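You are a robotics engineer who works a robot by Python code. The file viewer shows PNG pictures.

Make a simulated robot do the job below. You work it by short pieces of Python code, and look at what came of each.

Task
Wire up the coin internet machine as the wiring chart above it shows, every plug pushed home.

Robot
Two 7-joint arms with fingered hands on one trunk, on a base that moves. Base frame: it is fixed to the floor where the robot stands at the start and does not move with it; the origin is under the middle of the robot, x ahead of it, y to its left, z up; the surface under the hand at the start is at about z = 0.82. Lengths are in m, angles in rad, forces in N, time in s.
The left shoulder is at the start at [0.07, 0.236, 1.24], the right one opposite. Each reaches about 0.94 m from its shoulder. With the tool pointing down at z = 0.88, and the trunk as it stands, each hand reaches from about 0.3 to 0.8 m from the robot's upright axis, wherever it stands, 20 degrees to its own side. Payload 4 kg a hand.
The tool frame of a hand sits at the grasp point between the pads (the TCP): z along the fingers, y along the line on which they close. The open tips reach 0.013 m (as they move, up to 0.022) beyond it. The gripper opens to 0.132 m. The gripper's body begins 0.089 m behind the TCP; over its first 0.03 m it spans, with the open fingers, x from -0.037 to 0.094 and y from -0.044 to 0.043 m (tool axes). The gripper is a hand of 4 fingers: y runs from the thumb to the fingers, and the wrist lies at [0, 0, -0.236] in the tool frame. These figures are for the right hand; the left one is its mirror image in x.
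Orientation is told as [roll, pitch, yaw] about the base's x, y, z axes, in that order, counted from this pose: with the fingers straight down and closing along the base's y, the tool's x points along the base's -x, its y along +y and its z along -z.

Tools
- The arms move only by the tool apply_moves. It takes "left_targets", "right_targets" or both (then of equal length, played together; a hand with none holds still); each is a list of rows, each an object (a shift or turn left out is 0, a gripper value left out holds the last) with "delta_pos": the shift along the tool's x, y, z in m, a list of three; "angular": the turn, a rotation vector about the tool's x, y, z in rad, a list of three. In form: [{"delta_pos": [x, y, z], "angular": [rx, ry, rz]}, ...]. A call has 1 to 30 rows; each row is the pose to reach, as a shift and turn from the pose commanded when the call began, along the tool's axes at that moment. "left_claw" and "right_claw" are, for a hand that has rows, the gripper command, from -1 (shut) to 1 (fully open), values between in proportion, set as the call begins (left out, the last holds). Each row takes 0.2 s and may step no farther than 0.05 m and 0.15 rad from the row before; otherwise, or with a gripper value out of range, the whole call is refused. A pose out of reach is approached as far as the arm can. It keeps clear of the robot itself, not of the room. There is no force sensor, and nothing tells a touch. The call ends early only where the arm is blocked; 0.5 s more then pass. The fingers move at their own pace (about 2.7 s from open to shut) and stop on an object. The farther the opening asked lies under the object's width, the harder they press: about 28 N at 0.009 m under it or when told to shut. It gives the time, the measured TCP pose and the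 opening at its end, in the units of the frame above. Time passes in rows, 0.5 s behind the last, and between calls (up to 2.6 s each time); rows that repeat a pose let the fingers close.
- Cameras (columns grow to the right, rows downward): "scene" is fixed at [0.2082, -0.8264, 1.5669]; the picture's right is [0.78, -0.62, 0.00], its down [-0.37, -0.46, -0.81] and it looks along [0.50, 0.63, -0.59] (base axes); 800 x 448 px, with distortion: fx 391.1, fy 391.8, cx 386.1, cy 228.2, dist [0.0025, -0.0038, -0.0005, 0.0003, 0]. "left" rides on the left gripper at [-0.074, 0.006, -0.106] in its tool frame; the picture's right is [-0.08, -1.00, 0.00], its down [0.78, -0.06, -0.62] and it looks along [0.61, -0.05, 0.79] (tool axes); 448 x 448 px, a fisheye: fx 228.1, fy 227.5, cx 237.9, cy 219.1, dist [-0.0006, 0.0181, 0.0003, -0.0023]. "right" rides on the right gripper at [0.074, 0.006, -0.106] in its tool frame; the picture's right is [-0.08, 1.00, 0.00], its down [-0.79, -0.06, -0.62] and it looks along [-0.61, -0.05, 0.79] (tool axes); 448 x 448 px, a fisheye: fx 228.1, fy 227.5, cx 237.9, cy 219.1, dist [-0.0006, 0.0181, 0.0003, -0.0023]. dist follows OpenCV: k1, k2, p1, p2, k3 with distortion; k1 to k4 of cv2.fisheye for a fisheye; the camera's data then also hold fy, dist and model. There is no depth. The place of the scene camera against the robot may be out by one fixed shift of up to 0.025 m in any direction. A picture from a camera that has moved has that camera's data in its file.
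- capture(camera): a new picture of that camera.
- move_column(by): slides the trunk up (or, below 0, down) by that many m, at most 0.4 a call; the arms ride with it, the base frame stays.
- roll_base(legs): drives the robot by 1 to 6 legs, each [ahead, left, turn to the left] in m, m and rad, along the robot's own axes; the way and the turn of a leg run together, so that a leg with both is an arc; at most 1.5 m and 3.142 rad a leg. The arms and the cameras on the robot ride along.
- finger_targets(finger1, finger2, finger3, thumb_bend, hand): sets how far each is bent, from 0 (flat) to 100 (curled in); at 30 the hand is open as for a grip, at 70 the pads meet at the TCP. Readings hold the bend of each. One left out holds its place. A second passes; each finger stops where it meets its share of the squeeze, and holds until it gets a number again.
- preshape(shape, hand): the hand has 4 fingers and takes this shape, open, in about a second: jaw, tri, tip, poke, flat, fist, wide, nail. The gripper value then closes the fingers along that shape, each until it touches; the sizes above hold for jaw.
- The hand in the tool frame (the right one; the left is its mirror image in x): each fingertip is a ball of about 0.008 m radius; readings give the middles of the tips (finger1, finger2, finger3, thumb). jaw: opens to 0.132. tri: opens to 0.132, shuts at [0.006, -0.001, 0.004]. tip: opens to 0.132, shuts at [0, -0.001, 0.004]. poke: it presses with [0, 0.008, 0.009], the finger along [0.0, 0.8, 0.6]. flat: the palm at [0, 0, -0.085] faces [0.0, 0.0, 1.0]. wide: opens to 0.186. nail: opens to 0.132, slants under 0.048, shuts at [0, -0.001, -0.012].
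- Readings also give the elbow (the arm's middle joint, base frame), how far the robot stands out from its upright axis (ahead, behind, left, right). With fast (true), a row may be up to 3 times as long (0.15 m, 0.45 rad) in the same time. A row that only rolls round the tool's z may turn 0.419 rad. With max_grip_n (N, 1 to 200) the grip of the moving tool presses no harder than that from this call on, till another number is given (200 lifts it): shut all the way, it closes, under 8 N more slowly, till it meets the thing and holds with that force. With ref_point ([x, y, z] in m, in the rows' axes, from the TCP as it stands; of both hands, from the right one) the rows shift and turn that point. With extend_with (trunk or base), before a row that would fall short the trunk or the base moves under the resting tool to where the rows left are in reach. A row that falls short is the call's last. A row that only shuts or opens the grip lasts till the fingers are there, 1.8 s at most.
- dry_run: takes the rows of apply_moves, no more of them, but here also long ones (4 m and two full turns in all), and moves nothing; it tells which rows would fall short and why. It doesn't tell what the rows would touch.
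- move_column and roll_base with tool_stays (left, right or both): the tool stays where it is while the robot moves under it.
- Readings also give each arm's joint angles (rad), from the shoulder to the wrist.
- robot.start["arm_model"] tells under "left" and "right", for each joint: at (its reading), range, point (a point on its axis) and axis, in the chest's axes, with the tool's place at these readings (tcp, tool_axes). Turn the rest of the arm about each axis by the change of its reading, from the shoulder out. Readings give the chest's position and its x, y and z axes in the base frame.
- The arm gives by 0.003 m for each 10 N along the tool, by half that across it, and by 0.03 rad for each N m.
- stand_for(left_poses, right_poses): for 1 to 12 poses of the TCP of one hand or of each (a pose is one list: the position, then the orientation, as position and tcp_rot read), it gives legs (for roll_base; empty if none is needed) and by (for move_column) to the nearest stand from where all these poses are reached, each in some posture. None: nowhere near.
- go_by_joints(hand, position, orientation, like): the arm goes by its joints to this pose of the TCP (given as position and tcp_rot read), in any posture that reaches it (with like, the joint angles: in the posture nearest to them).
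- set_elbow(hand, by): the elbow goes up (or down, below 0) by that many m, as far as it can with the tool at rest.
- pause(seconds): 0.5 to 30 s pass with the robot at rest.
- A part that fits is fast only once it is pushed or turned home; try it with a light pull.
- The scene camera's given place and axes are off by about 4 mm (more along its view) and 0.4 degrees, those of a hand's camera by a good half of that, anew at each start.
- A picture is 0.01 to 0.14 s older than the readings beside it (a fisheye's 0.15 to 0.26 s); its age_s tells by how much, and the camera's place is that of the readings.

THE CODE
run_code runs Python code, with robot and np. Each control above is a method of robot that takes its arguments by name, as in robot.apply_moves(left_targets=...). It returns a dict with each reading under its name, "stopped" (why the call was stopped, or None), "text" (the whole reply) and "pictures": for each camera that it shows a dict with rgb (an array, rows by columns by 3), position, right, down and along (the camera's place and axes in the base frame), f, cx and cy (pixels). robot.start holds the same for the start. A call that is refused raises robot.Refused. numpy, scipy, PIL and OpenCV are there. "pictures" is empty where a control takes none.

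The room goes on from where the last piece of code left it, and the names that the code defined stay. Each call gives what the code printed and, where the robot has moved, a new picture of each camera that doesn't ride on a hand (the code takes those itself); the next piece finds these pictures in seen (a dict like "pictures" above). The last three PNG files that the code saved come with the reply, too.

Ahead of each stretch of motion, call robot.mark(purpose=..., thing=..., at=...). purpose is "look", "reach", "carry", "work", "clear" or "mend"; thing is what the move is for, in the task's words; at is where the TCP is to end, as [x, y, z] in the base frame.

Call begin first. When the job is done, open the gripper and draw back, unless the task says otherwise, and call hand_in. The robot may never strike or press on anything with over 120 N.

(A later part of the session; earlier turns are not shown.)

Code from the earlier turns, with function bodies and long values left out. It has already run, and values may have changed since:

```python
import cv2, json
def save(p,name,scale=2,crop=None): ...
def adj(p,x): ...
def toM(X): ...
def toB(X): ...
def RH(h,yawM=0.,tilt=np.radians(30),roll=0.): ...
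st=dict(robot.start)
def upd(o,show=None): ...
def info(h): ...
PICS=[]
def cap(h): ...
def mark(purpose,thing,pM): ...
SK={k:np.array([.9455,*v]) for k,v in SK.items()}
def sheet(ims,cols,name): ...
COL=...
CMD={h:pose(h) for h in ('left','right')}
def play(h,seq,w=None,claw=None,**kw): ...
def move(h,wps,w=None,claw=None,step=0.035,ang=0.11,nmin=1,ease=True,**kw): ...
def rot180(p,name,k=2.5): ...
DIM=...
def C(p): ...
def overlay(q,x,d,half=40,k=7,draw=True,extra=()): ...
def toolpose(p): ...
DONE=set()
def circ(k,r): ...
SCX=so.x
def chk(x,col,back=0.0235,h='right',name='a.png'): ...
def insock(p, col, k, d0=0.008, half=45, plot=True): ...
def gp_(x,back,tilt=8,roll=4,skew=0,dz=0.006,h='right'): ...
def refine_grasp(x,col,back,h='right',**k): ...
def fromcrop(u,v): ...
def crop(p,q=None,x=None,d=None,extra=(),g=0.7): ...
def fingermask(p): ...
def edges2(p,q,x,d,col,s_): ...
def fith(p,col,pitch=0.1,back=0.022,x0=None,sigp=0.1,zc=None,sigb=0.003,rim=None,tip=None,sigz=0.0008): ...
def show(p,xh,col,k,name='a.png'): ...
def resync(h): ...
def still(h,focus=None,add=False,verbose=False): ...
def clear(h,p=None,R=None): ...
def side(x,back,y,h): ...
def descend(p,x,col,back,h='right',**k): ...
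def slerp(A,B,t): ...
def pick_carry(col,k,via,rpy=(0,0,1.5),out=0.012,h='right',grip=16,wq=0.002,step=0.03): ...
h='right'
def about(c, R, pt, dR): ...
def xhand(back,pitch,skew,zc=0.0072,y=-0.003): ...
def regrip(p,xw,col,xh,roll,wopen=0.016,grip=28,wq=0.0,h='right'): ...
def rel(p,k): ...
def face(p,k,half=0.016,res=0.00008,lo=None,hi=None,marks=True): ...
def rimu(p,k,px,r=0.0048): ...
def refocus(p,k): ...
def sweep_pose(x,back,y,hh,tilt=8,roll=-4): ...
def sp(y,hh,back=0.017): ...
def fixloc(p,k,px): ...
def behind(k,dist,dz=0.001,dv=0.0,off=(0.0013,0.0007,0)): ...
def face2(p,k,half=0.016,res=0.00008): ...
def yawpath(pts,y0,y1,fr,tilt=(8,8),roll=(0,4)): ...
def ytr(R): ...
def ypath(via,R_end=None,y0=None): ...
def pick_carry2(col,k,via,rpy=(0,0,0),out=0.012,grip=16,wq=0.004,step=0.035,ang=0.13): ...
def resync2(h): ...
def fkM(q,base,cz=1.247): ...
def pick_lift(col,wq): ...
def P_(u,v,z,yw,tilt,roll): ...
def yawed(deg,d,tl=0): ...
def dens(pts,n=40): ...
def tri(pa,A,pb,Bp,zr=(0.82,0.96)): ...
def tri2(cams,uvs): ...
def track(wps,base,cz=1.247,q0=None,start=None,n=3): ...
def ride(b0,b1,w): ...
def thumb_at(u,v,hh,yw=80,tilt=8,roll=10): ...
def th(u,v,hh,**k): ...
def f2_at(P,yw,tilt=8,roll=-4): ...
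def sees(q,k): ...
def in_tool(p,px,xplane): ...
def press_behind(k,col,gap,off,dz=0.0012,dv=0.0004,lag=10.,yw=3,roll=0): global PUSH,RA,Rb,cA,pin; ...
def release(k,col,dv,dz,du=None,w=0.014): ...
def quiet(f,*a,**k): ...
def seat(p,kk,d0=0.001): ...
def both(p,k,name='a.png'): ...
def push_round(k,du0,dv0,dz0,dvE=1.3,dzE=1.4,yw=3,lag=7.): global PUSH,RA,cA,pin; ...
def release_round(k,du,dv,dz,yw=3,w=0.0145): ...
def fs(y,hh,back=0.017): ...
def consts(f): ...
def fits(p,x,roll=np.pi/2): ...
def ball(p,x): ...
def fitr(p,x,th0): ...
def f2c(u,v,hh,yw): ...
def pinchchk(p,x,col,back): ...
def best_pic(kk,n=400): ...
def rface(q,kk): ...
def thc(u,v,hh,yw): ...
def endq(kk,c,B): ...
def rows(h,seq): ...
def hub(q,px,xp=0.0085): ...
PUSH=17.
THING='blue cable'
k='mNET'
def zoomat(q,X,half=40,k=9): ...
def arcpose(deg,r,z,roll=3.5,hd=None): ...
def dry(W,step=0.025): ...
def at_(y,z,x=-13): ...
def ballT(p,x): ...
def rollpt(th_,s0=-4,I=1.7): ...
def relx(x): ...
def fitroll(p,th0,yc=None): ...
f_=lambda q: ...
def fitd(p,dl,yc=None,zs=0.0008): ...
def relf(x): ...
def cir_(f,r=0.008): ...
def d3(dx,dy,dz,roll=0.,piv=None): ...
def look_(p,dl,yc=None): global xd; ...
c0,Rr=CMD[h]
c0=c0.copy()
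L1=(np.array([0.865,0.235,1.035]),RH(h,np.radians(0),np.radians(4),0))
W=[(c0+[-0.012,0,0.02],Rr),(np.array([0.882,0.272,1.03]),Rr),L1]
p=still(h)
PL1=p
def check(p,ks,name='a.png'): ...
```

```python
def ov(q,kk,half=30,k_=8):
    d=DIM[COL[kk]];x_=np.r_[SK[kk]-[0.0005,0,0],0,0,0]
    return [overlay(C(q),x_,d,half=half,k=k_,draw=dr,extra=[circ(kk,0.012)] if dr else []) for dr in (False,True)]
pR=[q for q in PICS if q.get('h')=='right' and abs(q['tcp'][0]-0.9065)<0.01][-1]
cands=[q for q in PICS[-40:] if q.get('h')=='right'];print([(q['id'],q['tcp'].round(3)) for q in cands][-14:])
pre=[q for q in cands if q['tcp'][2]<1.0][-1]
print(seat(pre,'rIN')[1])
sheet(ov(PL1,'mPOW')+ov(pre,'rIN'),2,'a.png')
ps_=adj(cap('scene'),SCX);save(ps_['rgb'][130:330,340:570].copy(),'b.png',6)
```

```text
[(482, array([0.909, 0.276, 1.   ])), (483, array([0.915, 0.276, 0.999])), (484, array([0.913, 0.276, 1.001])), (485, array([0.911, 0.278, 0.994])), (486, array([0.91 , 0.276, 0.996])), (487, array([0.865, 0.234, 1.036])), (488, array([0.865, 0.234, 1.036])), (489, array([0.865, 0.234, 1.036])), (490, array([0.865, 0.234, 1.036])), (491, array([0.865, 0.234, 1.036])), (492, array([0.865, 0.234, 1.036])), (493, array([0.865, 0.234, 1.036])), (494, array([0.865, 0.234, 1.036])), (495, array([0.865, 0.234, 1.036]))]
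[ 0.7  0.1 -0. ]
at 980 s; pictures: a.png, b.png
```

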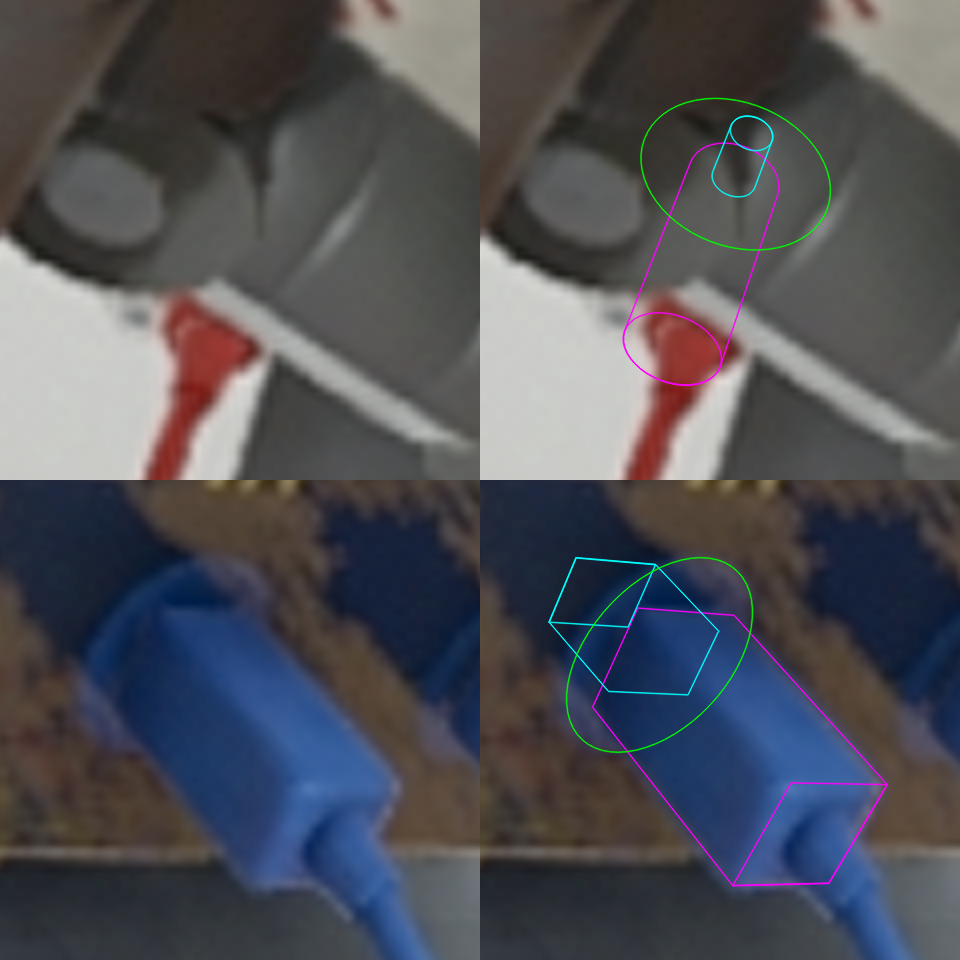

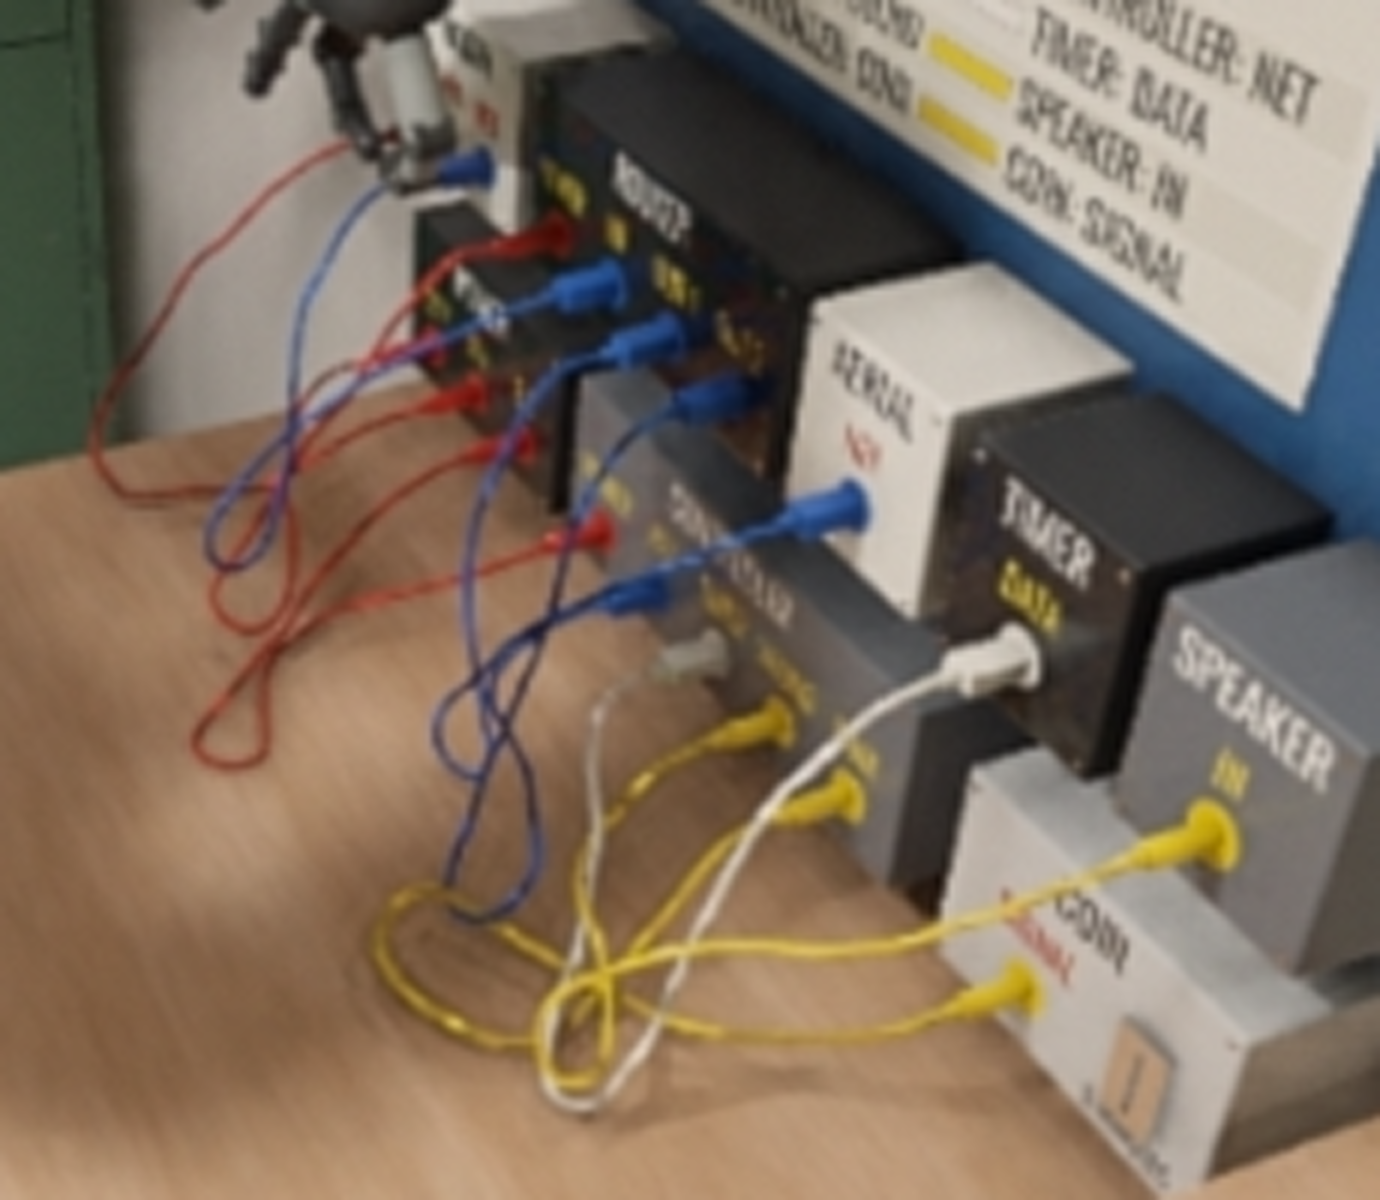

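```python
N0=len(PICS);seenids=set();res={}
for kk in ('cTIM','timer'):
    res[kk]=[]
    for q in PICS[:N0]:
        if q.get('h')!='right' or id(q['rgb']) in seenids and False:continue
        X=toB(SK[kk]);d=np.linalg.norm(q['position']-X)
        if d>0.215 or (X-q['position'])@q['along']<0.05:continue
        if any(q['rgb'] is r[3] for r in res[kk]):continue
        try:
            qq,r_=seat(q,kk)
        except Exception as e: continue
        res[kk].append((q['id'],round(float(d),3),r_,q['rgb'],qq))
    print(kk);
    for r in res[kk]:print('  ',r[0],r[1],r[2],(PICS[r[0]]['tcp']-SK[kk]).round(3))
```

```text
cTIM
   54 0.195 [1. 0. 0.] [-0.048 -0.109 -0.006]
   55 0.188 [ 5.   3.3 -4.8] [-0.039 -0.109 -0.006]
   56 0.188 [ 5.1  2.5 -4.4] [-0.04  -0.109 -0.007]
   57 0.184 [ 0.8  1.7 -3.7] [-0.035 -0.109 -0.008]
   58 0.182 [-1.4  3.9 -3.5] [-0.032 -0.109 -0.009]
   59 0.181 [-2.5 -6.4  3.6] [-0.031 -0.108 -0.008]
   60 0.181 [-4.1  2.2 -2.9] [-0.03  -0.109 -0.008]
   61 0.181 [-4.   1.7 -4. ] [-0.03  -0.109 -0.008]
   62 0.181 [-3.4  2.9 -4.3] [-0.031 -0.108 -0.008]
   63 0.181 [-1.7 -0.7  0.1] [-0.029 -0.108 -0.009]
   64 0.199 [-1.8 13.7 -2.4] [-0.036 -0.108  0.017]
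   68 0.163 [ 3.3 -0.3 -0.2] [-0.047 -0.055 -0.009]
   69 0.161 [ 7.1 -4.9  4.9] [-0.041 -0.053 -0.008]
   70 0.159 [ 4.  -2.   2.1] [-0.036 -0.054 -0.008]
   71 0.153 [-6.4 -0.1 -1.2] [-0.029 -0.053 -0.01 ]
   72 0.153 [-2.5 -8.  -0.7] [-0.03  -0.054 -0.009]
   73 0.152 [-0.4 -1.7  3.9] [-0.028 -0.055 -0.01 ]
   74 0.151 [-0.9 -0.9  0.8] [-0.025 -0.053 -0.01 ]
   75 0.148 [-2.7 -2.6  0.1] [-0.022 -0.053 -0.008]
   76 0.15 [-2.7 -2.8  0.4] [-0.022 -0.055 -0.008]
   77 0.151 [-2.2 -1.6  2.3] [-0.022 -0.054 -0.009]
   78 0.202 [-4.5  4.   0.6] [-0.032 -0.106  0.011]
   79 0.194 [ 3.4  4.9 -2.7] [-0.033 -0.106 -0.006]
   80 0.194 [ 3.3  5.1 -2.6] [-0.032 -0.105 -0.006]
   81 0.194 [ 2.4 -3.5  1.3] [-0.029 -0.108 -0.008]
   82 0.193 [ 0.4 -3.5  1.1] [-0.027 -0.106 -0.008]
   83 0.193 [ 0.6 -2.6  0.7] [-0.027 -0.107 -0.007]
   84 0.193 [ 0.7 -1.   0.1] [-0.028 -0.106 -0.006]
   112 0.206 [12.6  2.  -2.7] [-0.085 -0.005  0.018]
   113 0.205 [-12.3   2.1  -2.4] [-0.084 -0.005  0.017]
   114 0.157 [ 6.4 -1.1  1.3] [-0.042  0.003 -0.008]
   115 0.151 [ 6.3 11.2  4.4] [-0.035  0.001 -0.006]
   116 0.145 [10.1 15.4  0.8] [-0.029  0.001 -0.007]
   117 0.143 [ 2.9 -2.   6.2] [-0.026  0.    -0.009]
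   118 0.142 [2.1 0.2 4.7] [-0.024  0.002 -0.007]
   119 0.149 [1.9 0.2 2.2] [-0.036  0.003 -0.011]
   120 0.147 [ 1.6  6.9 -0.1] [-0.036  0.003 -0.013]
   127 0.153 [ 1.3  9.1 -1.2] [-0.04   0.003 -0.012]
   181 0.203 [-0.8  0.7 -0. ] [-0.127  0.028 -0.036]
   182 0.203 [ 9.7 -1.4 11.1] [-0.131  0.025 -0.054]
   183 0.201 [ 3.9 -1.4  9.9] [-0.13   0.026 -0.055]
   184 0.168 [-1.5  2.  -1. ] [-0.047  0.056 -0.007]
   185 0.16 [-0.3 -1.8  4.6] [-0.037  0.056 -0.008]
   186 0.154 [ 2.2 -2.6 -0.7] [-0.028  0.057 -0.009]
   187 0.145 [ 1.3 -9.   2.7] [-0.023  0.057 -0.01 ]
   188 0.163 [3.9 2.8 4.7] [-0.04   0.057 -0.01 ]
   189 0.158 [4.6 0.6 2.1] [-0.033  0.059 -0.01 ]
   190 0.156 [ 3.3 -3.1  5.6] [-0.034  0.058 -0.011]
   229 0.154 [ 3.3 -0.8  7.1] [-0.042 -0.002 -0.008]
   231 0.145 [ 2.8 -4.8 -2. ] [-0.033  0.004 -0.013]
   233 0.146 [ 1.8 -4.8 -1.6] [-0.033  0.004 -0.01 ]
   235 0.148 [ 1.2 -4.7 -0.4] [-0.032  0.002 -0.009]
   237 0.146 [ 1.4 -1.1  0.7] [-0.032  0.003 -0.009]
   239 0.165 [ 1.6 -2.2  1.2] [-0.037  0.056 -0.01 ]
   241 0.16 [ 1.9 -1.2 -2.3] [-0.032  0.059 -0.013]
   243 0.163 [0.9 1.7 3.3] [-0.036  0.057 -0.011]
   318 0.194 [ 1.  -2.1  1.8] [-0.045  0.111 -0.009]
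   319 0.184 [ 1.6 -1.4  1.6] [-0.033  0.111 -0.007]
   320 0.175 [ 1.5 -2.8  3.1] [-0.024  0.112 -0.008]
   321 0.177 [ 1.4 -2.9  3.6] [-0.021  0.112 -0.008]
   322 0.185 [ 1.8 -1.5  1.6] [-0.033  0.111 -0.012]
   323 0.186 [ 1.7 -1.7  2.2] [-0.033  0.113 -0.01 ]
   324 0.186 [ 1.6 -1.6  1.7] [-0.03   0.112 -0.01 ]
timer
   38 0.166 [1. 0. 0.] [-0.038 -0.043 -0.143]
   39 0.159 [1. 0. 0.] [-0.028 -0.041 -0.144]
   40 0.147 [1. 0. 0.] [-0.018 -0.038 -0.141]
   41 0.16 [1. 0. 0.] [-0.056 -0.034 -0.158]
   43 0.145 [1. 0. 0.] [-0.044 -0.042 -0.149]
   44 0.142 [1. 0. 0.] [-0.036 -0.041 -0.143]
   45 0.139 [1. 0. 0.] [-0.033 -0.039 -0.144]
   46 0.132 [1. 0. 0.] [-0.026 -0.041 -0.142]
   49 0.164 [1. 0. 0.] [-0.041 -0.038 -0.145]
   50 0.161 [1. 0. 0.] [-0.037 -0.04  -0.147]
   51 0.13 [1. 0. 0.] [-0.05   0.018 -0.101]
   54 0.167 [1. 0. 0.] [-0.047  0.082 -0.141]
   55 0.159 [1. 0. 0.] [-0.038  0.083 -0.141]
   56 0.158 [1. 0. 0.] [-0.039  0.083 -0.142]
   57 0.155 [1. 0. 0.] [-0.035  0.083 -0.143]
   58 0.154 [1. 0. 0.] [-0.032  0.083 -0.144]
   59 0.152 [1. 0. 0.] [-0.03   0.084 -0.143]
   60 0.151 [1. 0. 0.] [-0.03   0.083 -0.143]
   61 0.152 [1. 0. 0.] [-0.03   0.083 -0.143]
   62 0.151 [1. 0. 0.] [-0.03   0.083 -0.143]
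   64 0.148 [ 2.5 -0.1  0.3] [-0.036  0.083 -0.118]
   68 0.209 [1. 0. 0.] [-0.047  0.136 -0.144]
   69 0.21 [1. 0. 0.] [-0.04   0.138 -0.143]
   70 0.209 [1. 0. 0.] [-0.035  0.137 -0.143]
   71 0.205 [1. 0. 0.] [-0.028  0.139 -0.145]
   72 0.205 [1. 0. 0.] [-0.029  0.138 -0.144]
   73 0.201 [1. 0. 0.] [-0.028  0.136 -0.145]
   74 0.197 [1. 0. 0.] [-0.024  0.138 -0.145]
   75 0.195 [1. 0. 0.] [-0.022  0.138 -0.143]
   76 0.193 [1. 0. 0.] [-0.021  0.137 -0.143]
   77 0.192 [1. 0. 0.] [-0.021  0.137 -0.144]
   78 0.14 [1. 0. 0.] [-0.032  0.085 -0.124]
   85 0.138 [ 0.8  1.9 -2.2] [-0.03  -0.038 -0.126]
   87 0.142 [ 0.5 -0.9 -0.6] [-0.031 -0.04  -0.142]
   88 0.139 [ 4.1  0.7 -1.1] [-0.025 -0.041 -0.142]
   89 0.138 [ 6.8 -2.4 -3.9] [-0.025 -0.041 -0.142]
   90 0.138 [ 2.  -0.  -0.1] [-0.025 -0.041 -0.141]
   94 0.156 [ 2.9  3.7 -3. ] [-0.042  0.003 -0.009]
   95 0.148 [5.3 1.7 3.3] [-0.033  0.002 -0.008]
   96 0.144 [ 0.6 -4.1  5.3] [-0.027  0.001 -0.01 ]
   97 0.144 [ 0.9 -2.7  5.4] [-0.029  0.    -0.009]
   98 0.146 [1.8 0.7 4.2] [-0.029  0.004 -0.008]
   99 0.143 [6.9 1.5 1.2] [-0.027  0.001 -0.007]
   100 0.144 [-1.4 -4.5  3.5] [-0.027  0.    -0.007]
   101 0.14 [ 2.5 -0.9  5.5] [-0.023  0.    -0.007]
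   102 0.14 [2.4 0.6 6.6] [-0.022 -0.001 -0.007]
   103 0.151 [ 3.1 -0.3  3.3] [-0.038  0.001 -0.009]
   104 0.15 [2.4 2.9 2.7] [-0.039  0.002 -0.012]
   105 0.149 [ 1.1  1.6 -1.9] [-0.036  0.004 -0.012]
   106 0.148 [1.2 6.  0.2] [-0.034  0.003 -0.012]
   107 0.151 [ 1.7  5.  -1.1] [-0.039  0.002 -0.01 ]
   108 0.154 [1.2 9.1 0.6] [-0.04   0.003 -0.011]
   139 0.205 [ 5.  -0.7 -1.6] [-0.046 -0.106 -0.007]
   140 0.199 [8.5 2.1 2.1] [-0.041 -0.105 -0.008]
   141 0.197 [1.3 1.9 2.1] [-0.031 -0.104 -0.009]
   142 0.197 [3.  0.1 2.5] [-0.031 -0.105 -0.006]
   143 0.196 [ 3.9  0.4 -0.1] [-0.025 -0.106 -0.006]
   144 0.199 [ 0.7 -1.4 -0.3] [-0.033 -0.101 -0.006]
   145 0.197 [-1.  -1.9 -0.2] [-0.027 -0.105 -0.008]
   146 0.194 [ 5.4 -3.5  4.4] [-0.024 -0.105 -0.009]
   147 0.194 [ 5.6 -3.6  2.5] [-0.024 -0.104 -0.009]
   202 0.192 [ 1.5 -1.5  0.1] [-0.047  0.111 -0.007]
   205 0.187 [ 1.6 -0.6 -0.3] [-0.038  0.111 -0.009]
   223 0.183 [ 2.  -1.   0.2] [-0.03   0.112 -0.008]
   226 0.183 [ 1.2 -1.7  0.7] [-0.032  0.113 -0.012]
   227 0.185 [ 1.9 -0.9 -1. ] [-0.035  0.111 -0.012]
   228 0.183 [ 1.4 -1.6  0.3] [-0.032  0.114 -0.012]
   331 0.152 [ 1.1 -2.3  0.5] [-0.038  0.005 -0.011]
   333 0.144 [  0.5 -10.    0.9] [-0.033  0.004 -0.012]
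   335 0.145 [ 0.9 -1.4  0.9] [-0.033  0.006 -0.011]
at 980 s; pictures: none, as the robot has not moved
```

```python
L2=(np.array([0.872,0.02,1.05]),RH(h,0,np.radians(0),0))
W=[(np.array([0.862,0.18,1.055]),RH(h,0,np.radians(3),0)),L2]
print(dry(W,0.035));assert dry(W,0.035).startswith('every')
mark('look','white cable',L2[0]);move(h,W,step=0.035,claw=1.0)
p=still(h);rot180(p,'b.png',2.4);PL2=p;info(h)
check(p,['rIN','OUT1','OUT2','aer','cNET','cTIM','cSND','cCOIN'])
```

```text
every row is in reach
right t 982.9 M [0.871  0.0189 1.0499] rpy [-0.003  -0.     -0.0018] w 0.1322 bend [1.0, 30.0, 1.0, 30.0] q [ 2.23  0.65 -2.38  1.38 -1.32  0.56  0.96] elb [ 0.6241 -0.1419  1.3971]
rIN [2.  0.2 0.2] dist 0.236
OUT1 [2.5 2.2 5. ] dist 0.215
OUT2 [3.9 7.3 3.2] dist 0.206
aer [ 0.1 -1.6  0.4] dist 0.226
cNET [ 2.  -0.1  0.8] dist 0.321
cTIM [-0.6  0.1  0.7] dist 0.318
cSND [0.7 0.3 0.6] dist 0.324
cSND cam rel [-144.   64.  283.]
cCOIN [ 1.4  0.2 -0.6] dist 0.339
cCOIN cam rel [-144.  119.  283.]
at 983 s; pictures: scene, b.png, a.png
```

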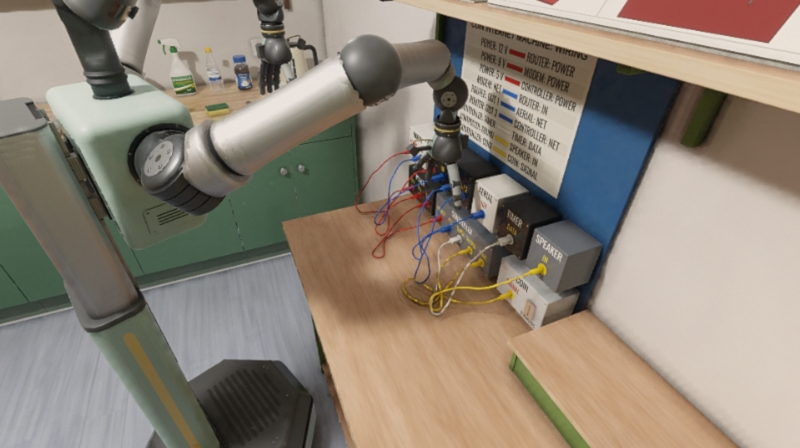

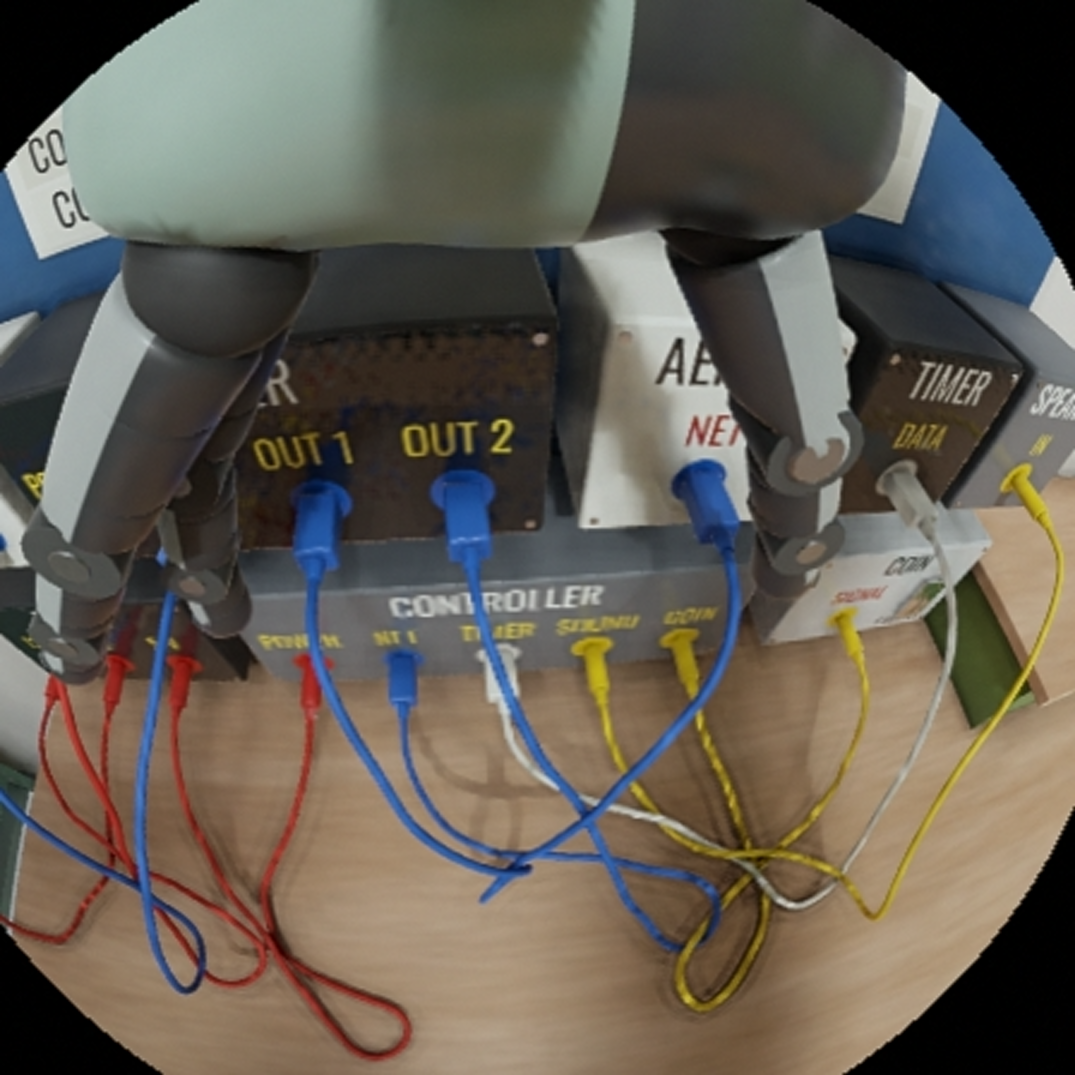

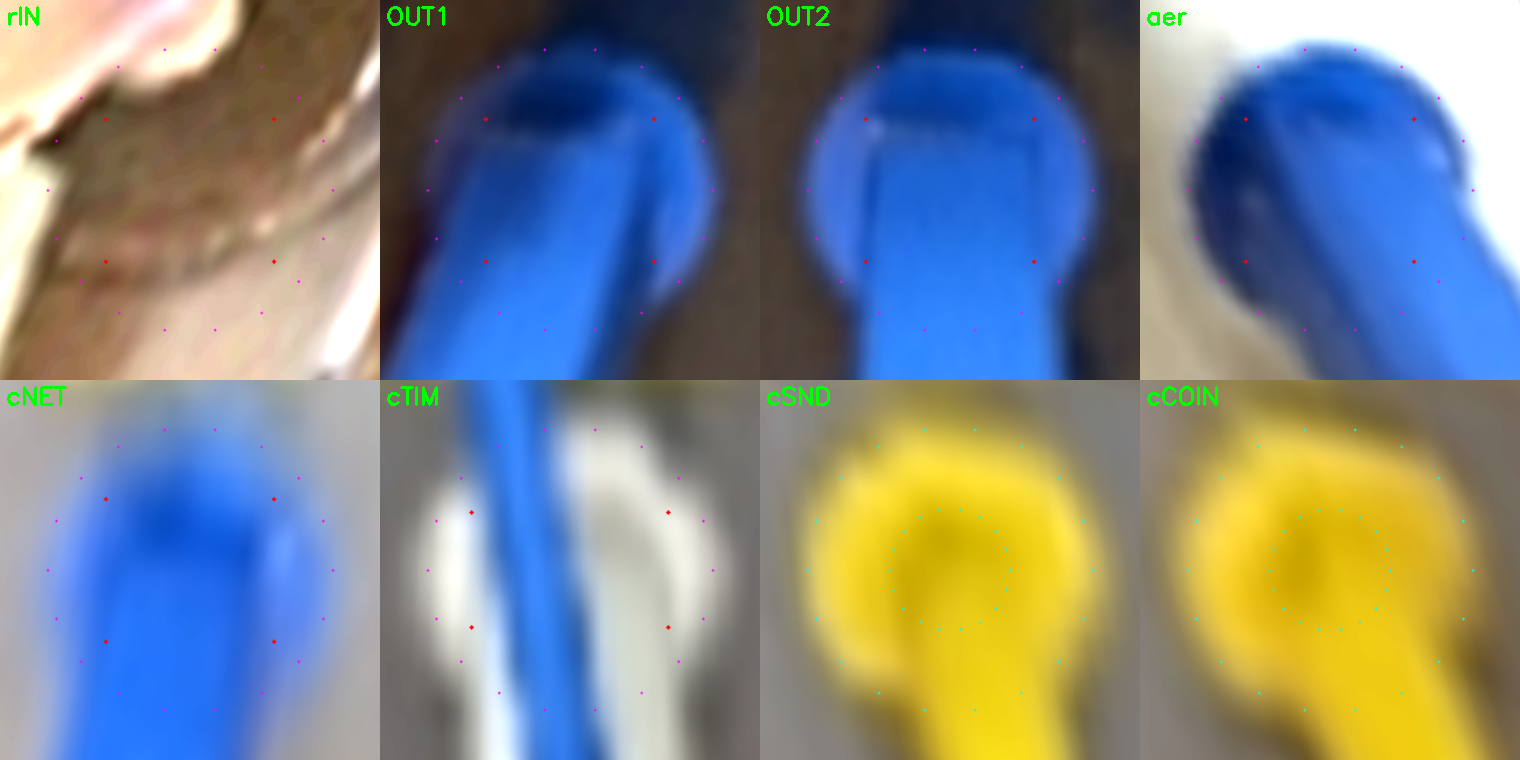

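```python
def hist(kk,i0,dmax=0.24):
    out=[]
    for q in PICS[i0:N0]:
        if q.get('h')!='right':continue
        X=toB(SK[kk]);d=np.linalg.norm(q['position']-X)
        if d>dmax or (X-q['position'])@q['along']<0.05 or any(q['rgb'] is r[3] for r in out):continue
        try:qq,r_=seat(q,kk)
        except Exception:continue
        out.append((q['id'],round(float(d),3),r_,q['rgb'],qq))
    print(kk,' | '.join('%d d%.2f v%+.2f %s'%(r[0],r[1],PICS[r[0]]['tcp'][1]-SK[kk][1],r[2]) for r in out));return out
HH={kk:hist(kk,150,0.22) for kk in ('OUT1','OUT2','cNET')}
ims=[]
for kk in ('OUT1','OUT2','aer'):
    q,_=seat(PL2,kk);ims.append(ov(q,kk,24,10))
sheet([a[0] for a in ims]+[a[1] for a in ims],3,'a.png')
```

```text
OUT1 184 d0.14 v-0.01 [1. 0. 0.] | 185 d0.14 v-0.01 [1. 0. 0.] | 186 d0.13 v-0.01 [1. 0. 0.] | 188 d0.14 v-0.01 [1. 0. 0.] | 189 d0.13 v-0.01 [1. 0. 0.] | 191 d0.17 v+0.02 [1. 0. 0.] | 205 d0.21 v-0.15 [-1.4  7.1 -2.7] | 206 d0.15 v-0.06 [1. 0. 0.] | 207 d0.15 v-0.06 [1. 0. 0.] | 223 d0.21 v-0.15 [-3.4  0.5 -0.1] | 226 d0.21 v-0.15 [-4.  -1.4 -1.5] | 227 d0.21 v-0.15 [-2.  -1.3  1.3] | 228 d0.21 v-0.15 [ 0.6  1.7 -1. ] | 229 d0.15 v-0.07 [1. 0. 0.] | 237 d0.15 v-0.06 [1. 0. 0.] | 239 d0.14 v-0.01 [1. 0. 0.] | 243 d0.14 v-0.01 [1. 0. 0.] | 247 d0.17 v-0.06 [-9.4 -3.6  0.1] | 248 d0.16 v-0.05 [-7.6  0.5 -3.6] | 249 d0.16 v-0.05 [-7.9  0.2 -2.9] | 250 d0.15 v-0.05 [-4. -0. -0.] | 251 d0.16 v-0.05 [ 0.9  3.  -3.5] | 252 d0.16 v-0.05 [1. 0. 0.] | 253 d0.16 v-0.05 [-8.5 -0.5 -6.9] | 254 d0.15 v-0.05 [ 1.1 -1.1  1.4] | 255 d0.15 v-0.05 [-8.   2.2 -7.3] | 310 d0.19 v+0.00 [-9.3 -0.1 -3.5] | 318 d0.15 v+0.04 [1. 0. 0.] | 319 d0.13 v+0.04 [1. 0. 0.] | 324 d0.14 v+0.04 [1. 0. 0.] | 327 d0.19 v+0.13 [1. 0. 0.] | 328 d0.19 v+0.13 [1. 0. 0.] | 364 d0.16 v+0.00 [14.1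  5.5  3.7] | 365 d0.15 v+0.00 [4.6 4.  1. ] | 366 d0.14 v+0.00 [ 5.7 -0.2  4.1] | 367 d0.14 v+0.00 [6.6 0.8 0.3] | 368 d0.14 v+0.00 [0.4 1.3 0.2] | 369 d0.14 v+0.00 [ 1.7  1.1 -0.7] | 382 d0.17 v+0.06 [1.4 0.  0. ] | 383 d0.16 v+0.06 [ 4.5 -0.5 -2.4] | 384 d0.15 v+0.06 [-0.4 -1.6  1.8] | 385 d0.15 v+0.06 [ 3.3  4.1 -1.1] | 386 d0.16 v+0.06 [1.4 0.  4.5] | 387 d0.16 v+0.06 [4.5 3.1 1.3] | 423 d0.19 v+0.11 [ 2.5 -1.2  0.8] | 424 d0.19 v+0.11 [2.4 1.8 0. ] | 425 d0.18 v+0.11 [2.3 1.2 0.7] | 426 d0.18 v+0.11 [ 2.6  2.  -0.8]
OUT2 181 d0.21 v+0.02 [1. 0. 0.] | 184 d0.15 v+0.04 [1. 0. 0.] | 185 d0.14 v+0.04 [1. 0. 0.] | 186 d0.14 v+0.04 [1. 0. 0.] | 188 d0.14 v+0.04 [1. 0. 0.] | 191 d0.17 v+0.07 [1. 0. 0.] | 202 d0.19 v-0.09 [1. 0. 0.] | 205 d0.18 v-0.09 [1. 0. 0.] | 206 d0.13 v-0.01 [1. 0. 0.] | 207 d0.14 v-0.01 [1. 0. 0.] | 223 d0.17 v-0.09 [ 5.7 -1.  -0.5] | 226 d0.17 v-0.09 [1. 0. 0.] | 227 d0.18 v-0.09 [1. 0. 0.] | 228 d0.17 v-0.09 [ 0.9 -0.2  0.2] | 229 d0.14 v-0.02 [1. 0. 0.] | 237 d0.13 v-0.01 [1. 0. 0.] | 239 d0.14 v+0.04 [1. 0. 0.] | 241 d0.14 v+0.05 [1. 0. 0.] | 243 d0.14 v+0.04 [1. 0. 0.] | 247 d0.16 v-0.00 [15.9  4.4  3.9] | 248 d0.15 v+0.00 [ 5.1  5.9 -1.3] | 249 d0.15 v+0.00 [5.4 4.7 3.2] | 250 d0.14 v+0.00 [6.2 0.  1.5] | 251 d0.15 v+0.00 [ 2.1 -1.1 -0.5] | 252 d0.15 v+0.00 [ 1.8 -1.  -1.8] | 253 d0.15 v+0.00 [ 2.2  1.3 -1.7] | 254 d0.14 v+0.00 [-0.1 -1.9 -0.6] | 255 d0.14 v+0.00 [ 1.7  1.8 -1. ] | 310 d0.20 v+0.06 [-10.7   6.2  10.3] | 318 d0.17 v+0.10 [1. 0. 0.] | 319 d0.16 v+0.10 [1. 0. 0.] | 322 d0.16 v+0.10 [1. 0. 0.] | 323 d0.16 v+0.10 [1. 0. 0.] | 324 d0.17 v+0.10 [1. 0. 0.] | 364 d0.17 v+0.06 [-10.6   2.8   5.6] | 365 d0.16 v+0.06 [ 4.4 -1.4 -3.7] | 366 d0.15 v+0.06 [ 0.4 -0.9 -1.3] | 367 d0.15 v+0.06 [ 2.2 -0.4  1. ] | 368 d0.15 v+0.06 [2.5 3.1 0.3] |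 369 d0.15 v+0.06 [2.5 1.6 2.6] | 382 d0.19 v+0.11 [ 2.  -0.4  3.5] | 383 d0.18 v+0.11 [ 0.6 -1.5  5.2] | 384 d0.18 v+0.11 [ 2.7  2.9 -0.9] | 385 d0.18 v+0.11 [ 2.6  2.2 -0.2] | 386 d0.18 v+0.11 [ 2.5  2.3 -0.8] | 387 d0.18 v+0.11 [1.5 0.3 2.1] | 425 d0.21 v+0.17 [1.6 0.3 1.8] | 426 d0.21 v+0.17 [ 1.3  1.1 -0.2]
cNET 181 d0.22 v-0.03 [-11.5   0.8   7.1] | 182 d0.22 v-0.03 [-3.9  1.9  9.4] | 183 d0.22 v-0.03 [-3.1  0.3  3.8] | 184 d0.16 v+0.00 [9.8 7.5 1.1] | 185 d0.15 v+0.00 [ 4.3 -1.1  3.6] | 186 d0.14 v+0.00 [ 5.9 -0.4  2.1] | 187 d0.14 v+0.00 [ 3.3 -2.9  6.4] | 188 d0.15 v+0.00 [ 5.1 -0.1  2.4] | 189 d0.15 v+0.00 [ 1.7 -4.  -0.3] | 190 d0.14 v+0.00 [ 3.  -5.3 -0.1] | 191 d0.21 v+0.03 [-7.2 -0.5  0.4] | 206 d0.16 v-0.05 [-7.9 -0.9 -3.1] | 207 d0.16 v-0.05 [-7.6 -1.2 -7.3] | 229 d0.16 v-0.06 [-7.   1.  -0.8] | 231 d0.15 v-0.05 [ 2.3 -2.4  1. ] | 233 d0.15 v-0.05 [ 0.8 -4.  -0.8] | 235 d0.16 v-0.05 [ 1.2 -3.3  1.6] | 237 d0.15 v-0.05 [ 4.3 -1.9  2.4] | 239 d0.15 v+0.00 [ 3.  1. -0.] | 241 d0.15 v+0.00 [ 0.5  0.7 -1.5] | 243 d0.15 v+0.00 [ 2.2  3.1 -0.9] | 318 d0.17 v+0.06 [1. 0. 0.] | 319 d0.16 v+0.06 [ 1.2  1.1 -1.2] | 320 d0.15 v+0.06 [-0.7 -3.2  2.1] | 321 d0.15 v+0.06 [-2.2 -3.3  1.4] | 322 d0.16 v+0.06 [1.7 0.9 0. ] | 323 d0.16 v+0.06 [ 1.   0.7 -0.7] | 324 d0.16 v+0.06 [ 2.9  1.8 -4.4] | 327 d0.21 v+0.14 [ 1.3  0.4 -0.5] | 328 d0.21 v+0.15 [ 1.6  0.7 -1.3] | 329 d0.20 v+0.15 [ 1.3  0.4 -0.5] | 330 d0.20 v+0.15 [ 1.3  1.  -1.3]
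at 983 s; pictures: a.png
```

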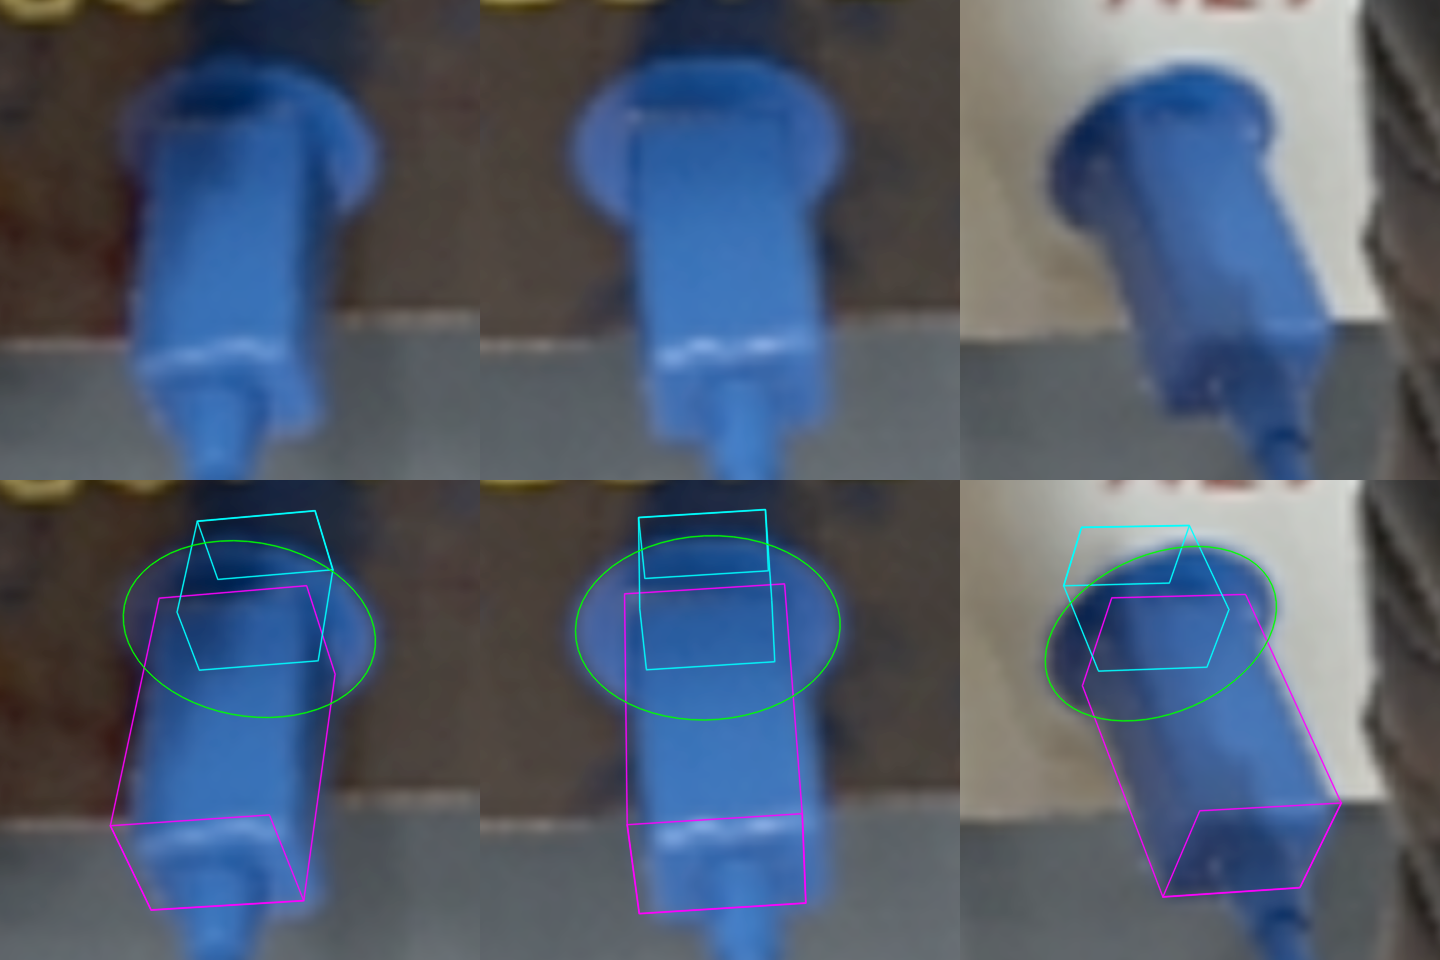

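```python
k='OUT1';THING='blue cable'
Rb=RH('right',np.radians(2),np.radians(9),0)
off=(toolpose(seat(PL2,'OUT1')[0])[0]-CMD[h][0])*1000;print(off.round(1))
hov=behind(k,0.040,0.021,-0.002,off=np.array([0.4,1.0,0.3])/1000)
W=[(np.array([0.878,0.055,1.052]),slerp(CMD[h][1],Rb,0.5)),(hov[0]+[-0.008,0,0.022],Rb)]
assert dry(W+[hov]).startswith('every')
mark('reach',THING,behind(k,0.040,0.0003,-0.002)[0])
move(h,W,step=0.008,w=0.0105,nmin=11)
move(h,[hov],step=0.01,ease=False)
p=still(h);q,r_=seat(p,k);print(r_,rel(q,k),((toolpose(q)[0]-CMD[h][0])*1000).round(1),st[h+'_grip_width'],st[h+'_bend']);rot180(p,'b.png',2.2)
check(p,['rIN','OUT1','OUT2','cNET'])
```

```text
[-0.  -0.6  0.3]
[2.3 3.2 1.8] [-39.5  -1.8  21.4] [0.9 1.2 0.7] 0.0107 [2.0, 72.0, 1.0, 56.0]
rIN [ 0.1 -1.6 -0.4] dist 0.172
OUT1 [2.3 3.2 1.8] dist 0.164
OUT2 [1.8 1.  2.6] dist 0.174
cNET [ 0.6 -0.5  0.2] dist 0.271
at 987 s; pictures: scene, b.png, a.png
```

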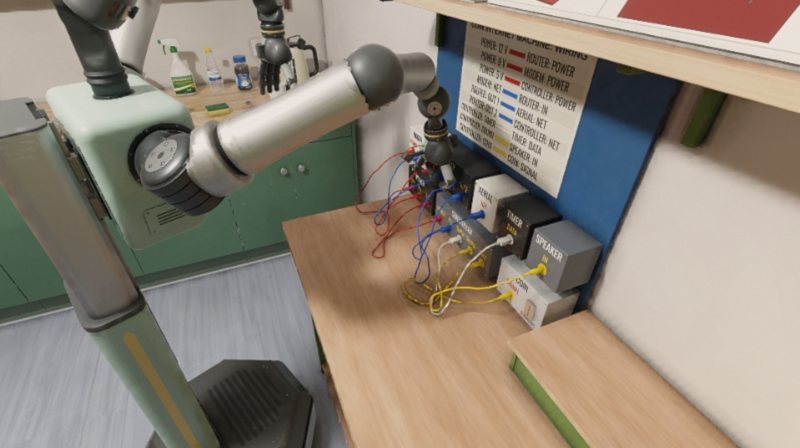

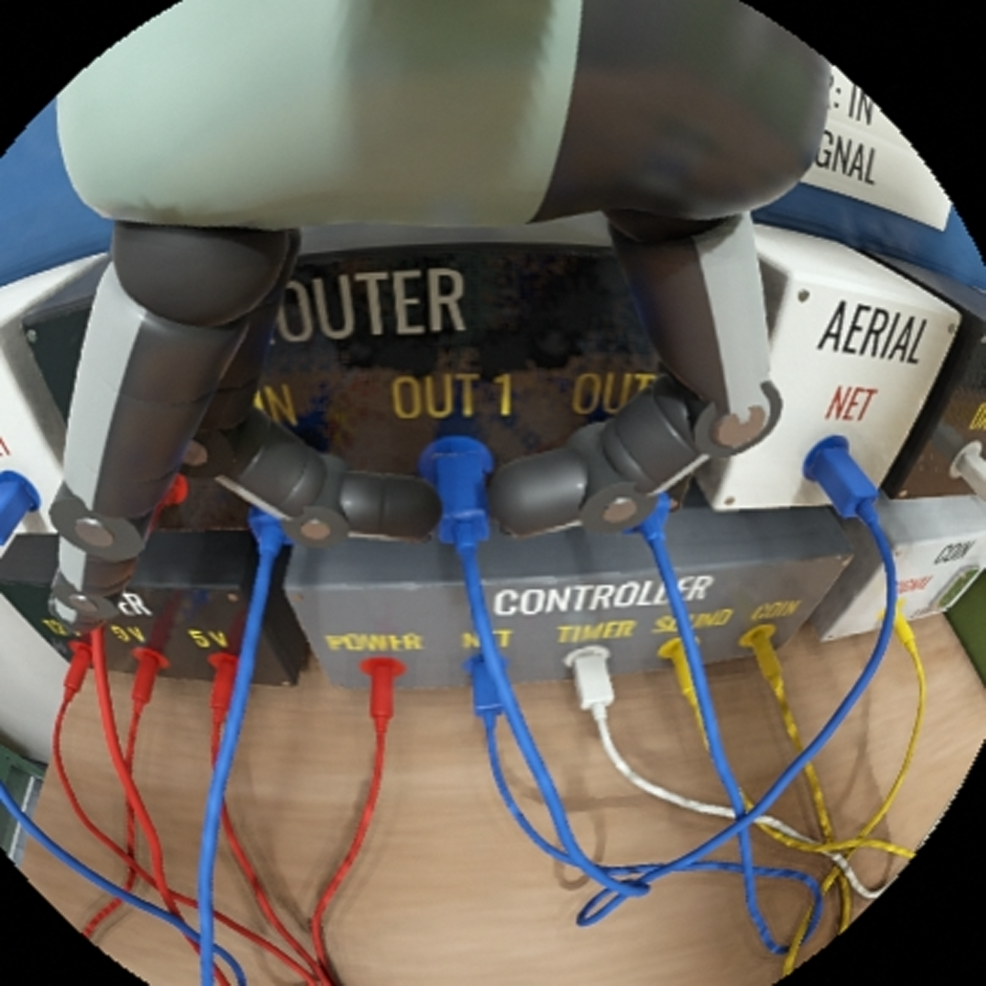

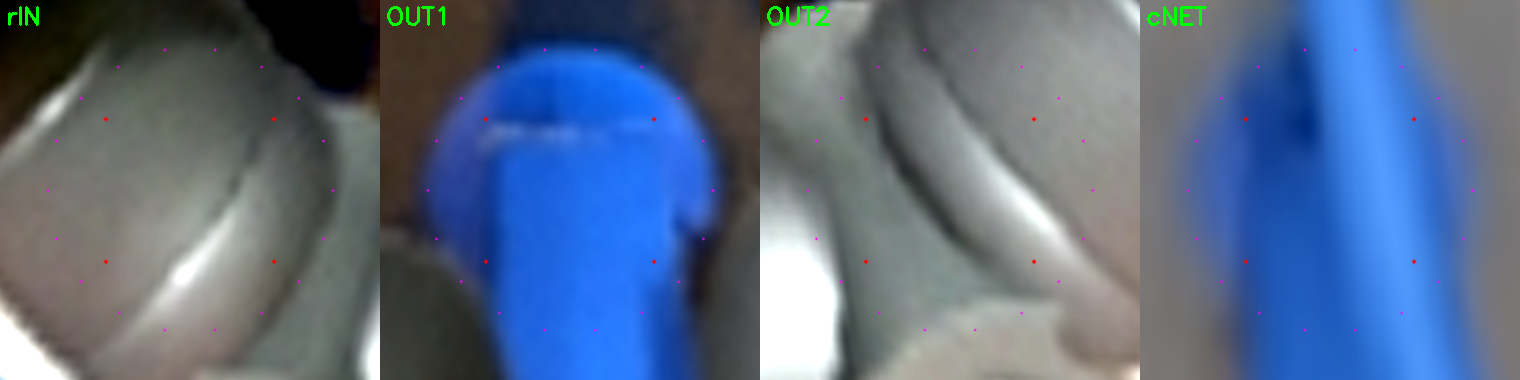

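```python
off=np.array([0.9,1.2,0.6])
Rb=RH('right',np.radians(3),np.radians(9),0)
play(h,[behind(k,0.0405,0.021,-0.0018,off=off/1000)],w=0.0065)
print(st[h+'_fingertips'],st[h+'_bend'])
upd(robot.finger_targets(finger1=24,finger3=24,hand='right'))
p=still(h);q,r_=seat(p,k);tp,tR=toolpose(q)
print(r_,rel(q,k),st[h+'_grip_width'],st[h+'_bend'],'\n',np.array(st[h+'_fingertips']),'\n',((tp+np.array(st[h+'_fingertips'])@tR.T-SK[k])*1000).round(1));rot180(p,'b.png',2.2)
```

```text
[[0.0234, 0.099, -0.009], [0.0002, 0.0104, -0.0121], [-0.0236, 0.1009, -0.0111], [-0.0003, -0.0127, -0.013]] [4.0, 74.0, 3.0, 89.0]
[3.3 4.1 0.3] [-40.8  -2.1  20.6] 0.0895 [15.0, 73.0, 24.0, 89.0] 
 [[ 0.0229  0.0881 -0.0003]
 [ 0.0006  0.0103 -0.0106]
 [-0.0232  0.08    0.0017]
 [ 0.     -0.0141 -0.013 ]] 
 [[-66.3  86.3   5.8]
 [-41.8   9.7  19.1]
 [-20.   80.6  10.9]
 [-40.3 -14.7  21.5]]
at 989 s; pictures: scene, b.png
```

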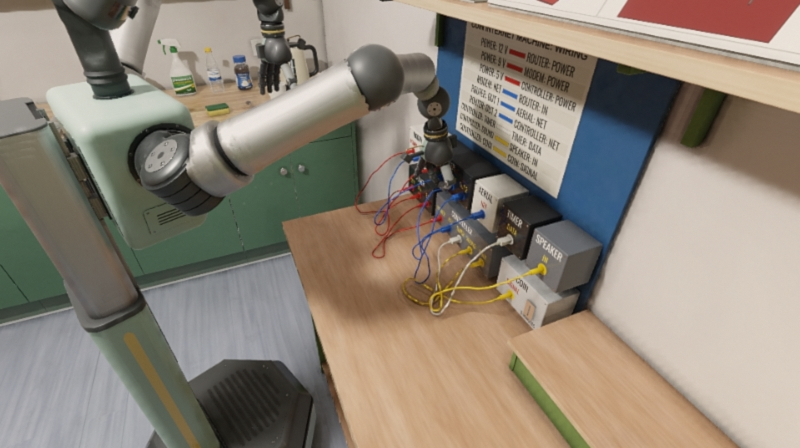

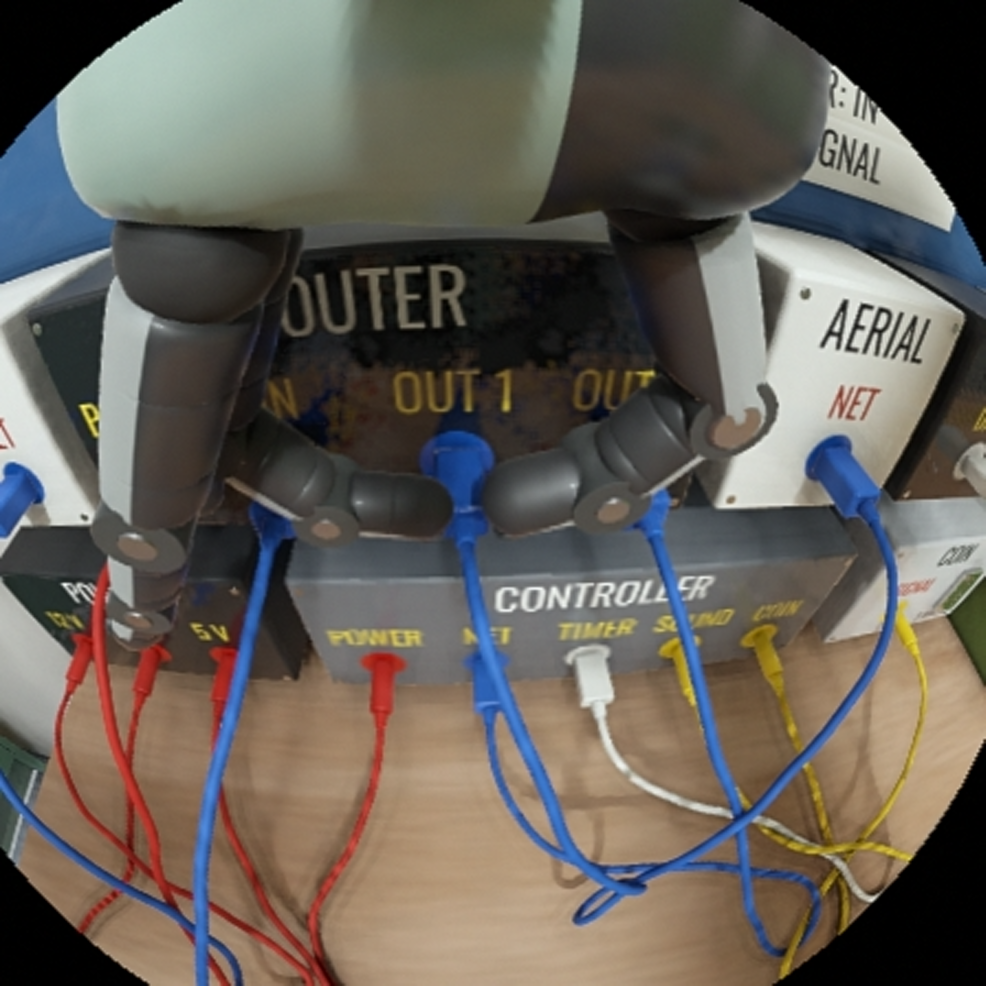

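```python
move(h,[behind(k,0.0400,0.0005,-0.0015,off=off/1000)],step=0.006)
p=still(h);q,r_=seat(p,k);tp,tR=toolpose(q)
print(r_,rel(q,k),((tp-CMD[h][0])*1000).round(1),st[h+'_bend'],'\n',((tp+np.array(st[h+'_fingertips'])@tR.T-SK[k])*1000).round(1));rot180(p,'b.png',2.2);both(q,k)
```

```text
[ 2.  -0.2  2.8] [-39.8  -2.5  -0.3] [ 1.1  0.2 -0.2] [15.0, 73.0, 24.0, 89.0] 
 [[-65.2  86.  -15.1]
 [-40.8   9.3  -1.7]
 [-19.   80.2 -10. ]
 [-39.3 -15.1   0.7]]
OUT1 cam rel [-128.   -0.   81.]
at 991 s; pictures: scene, b.png, a.png
```

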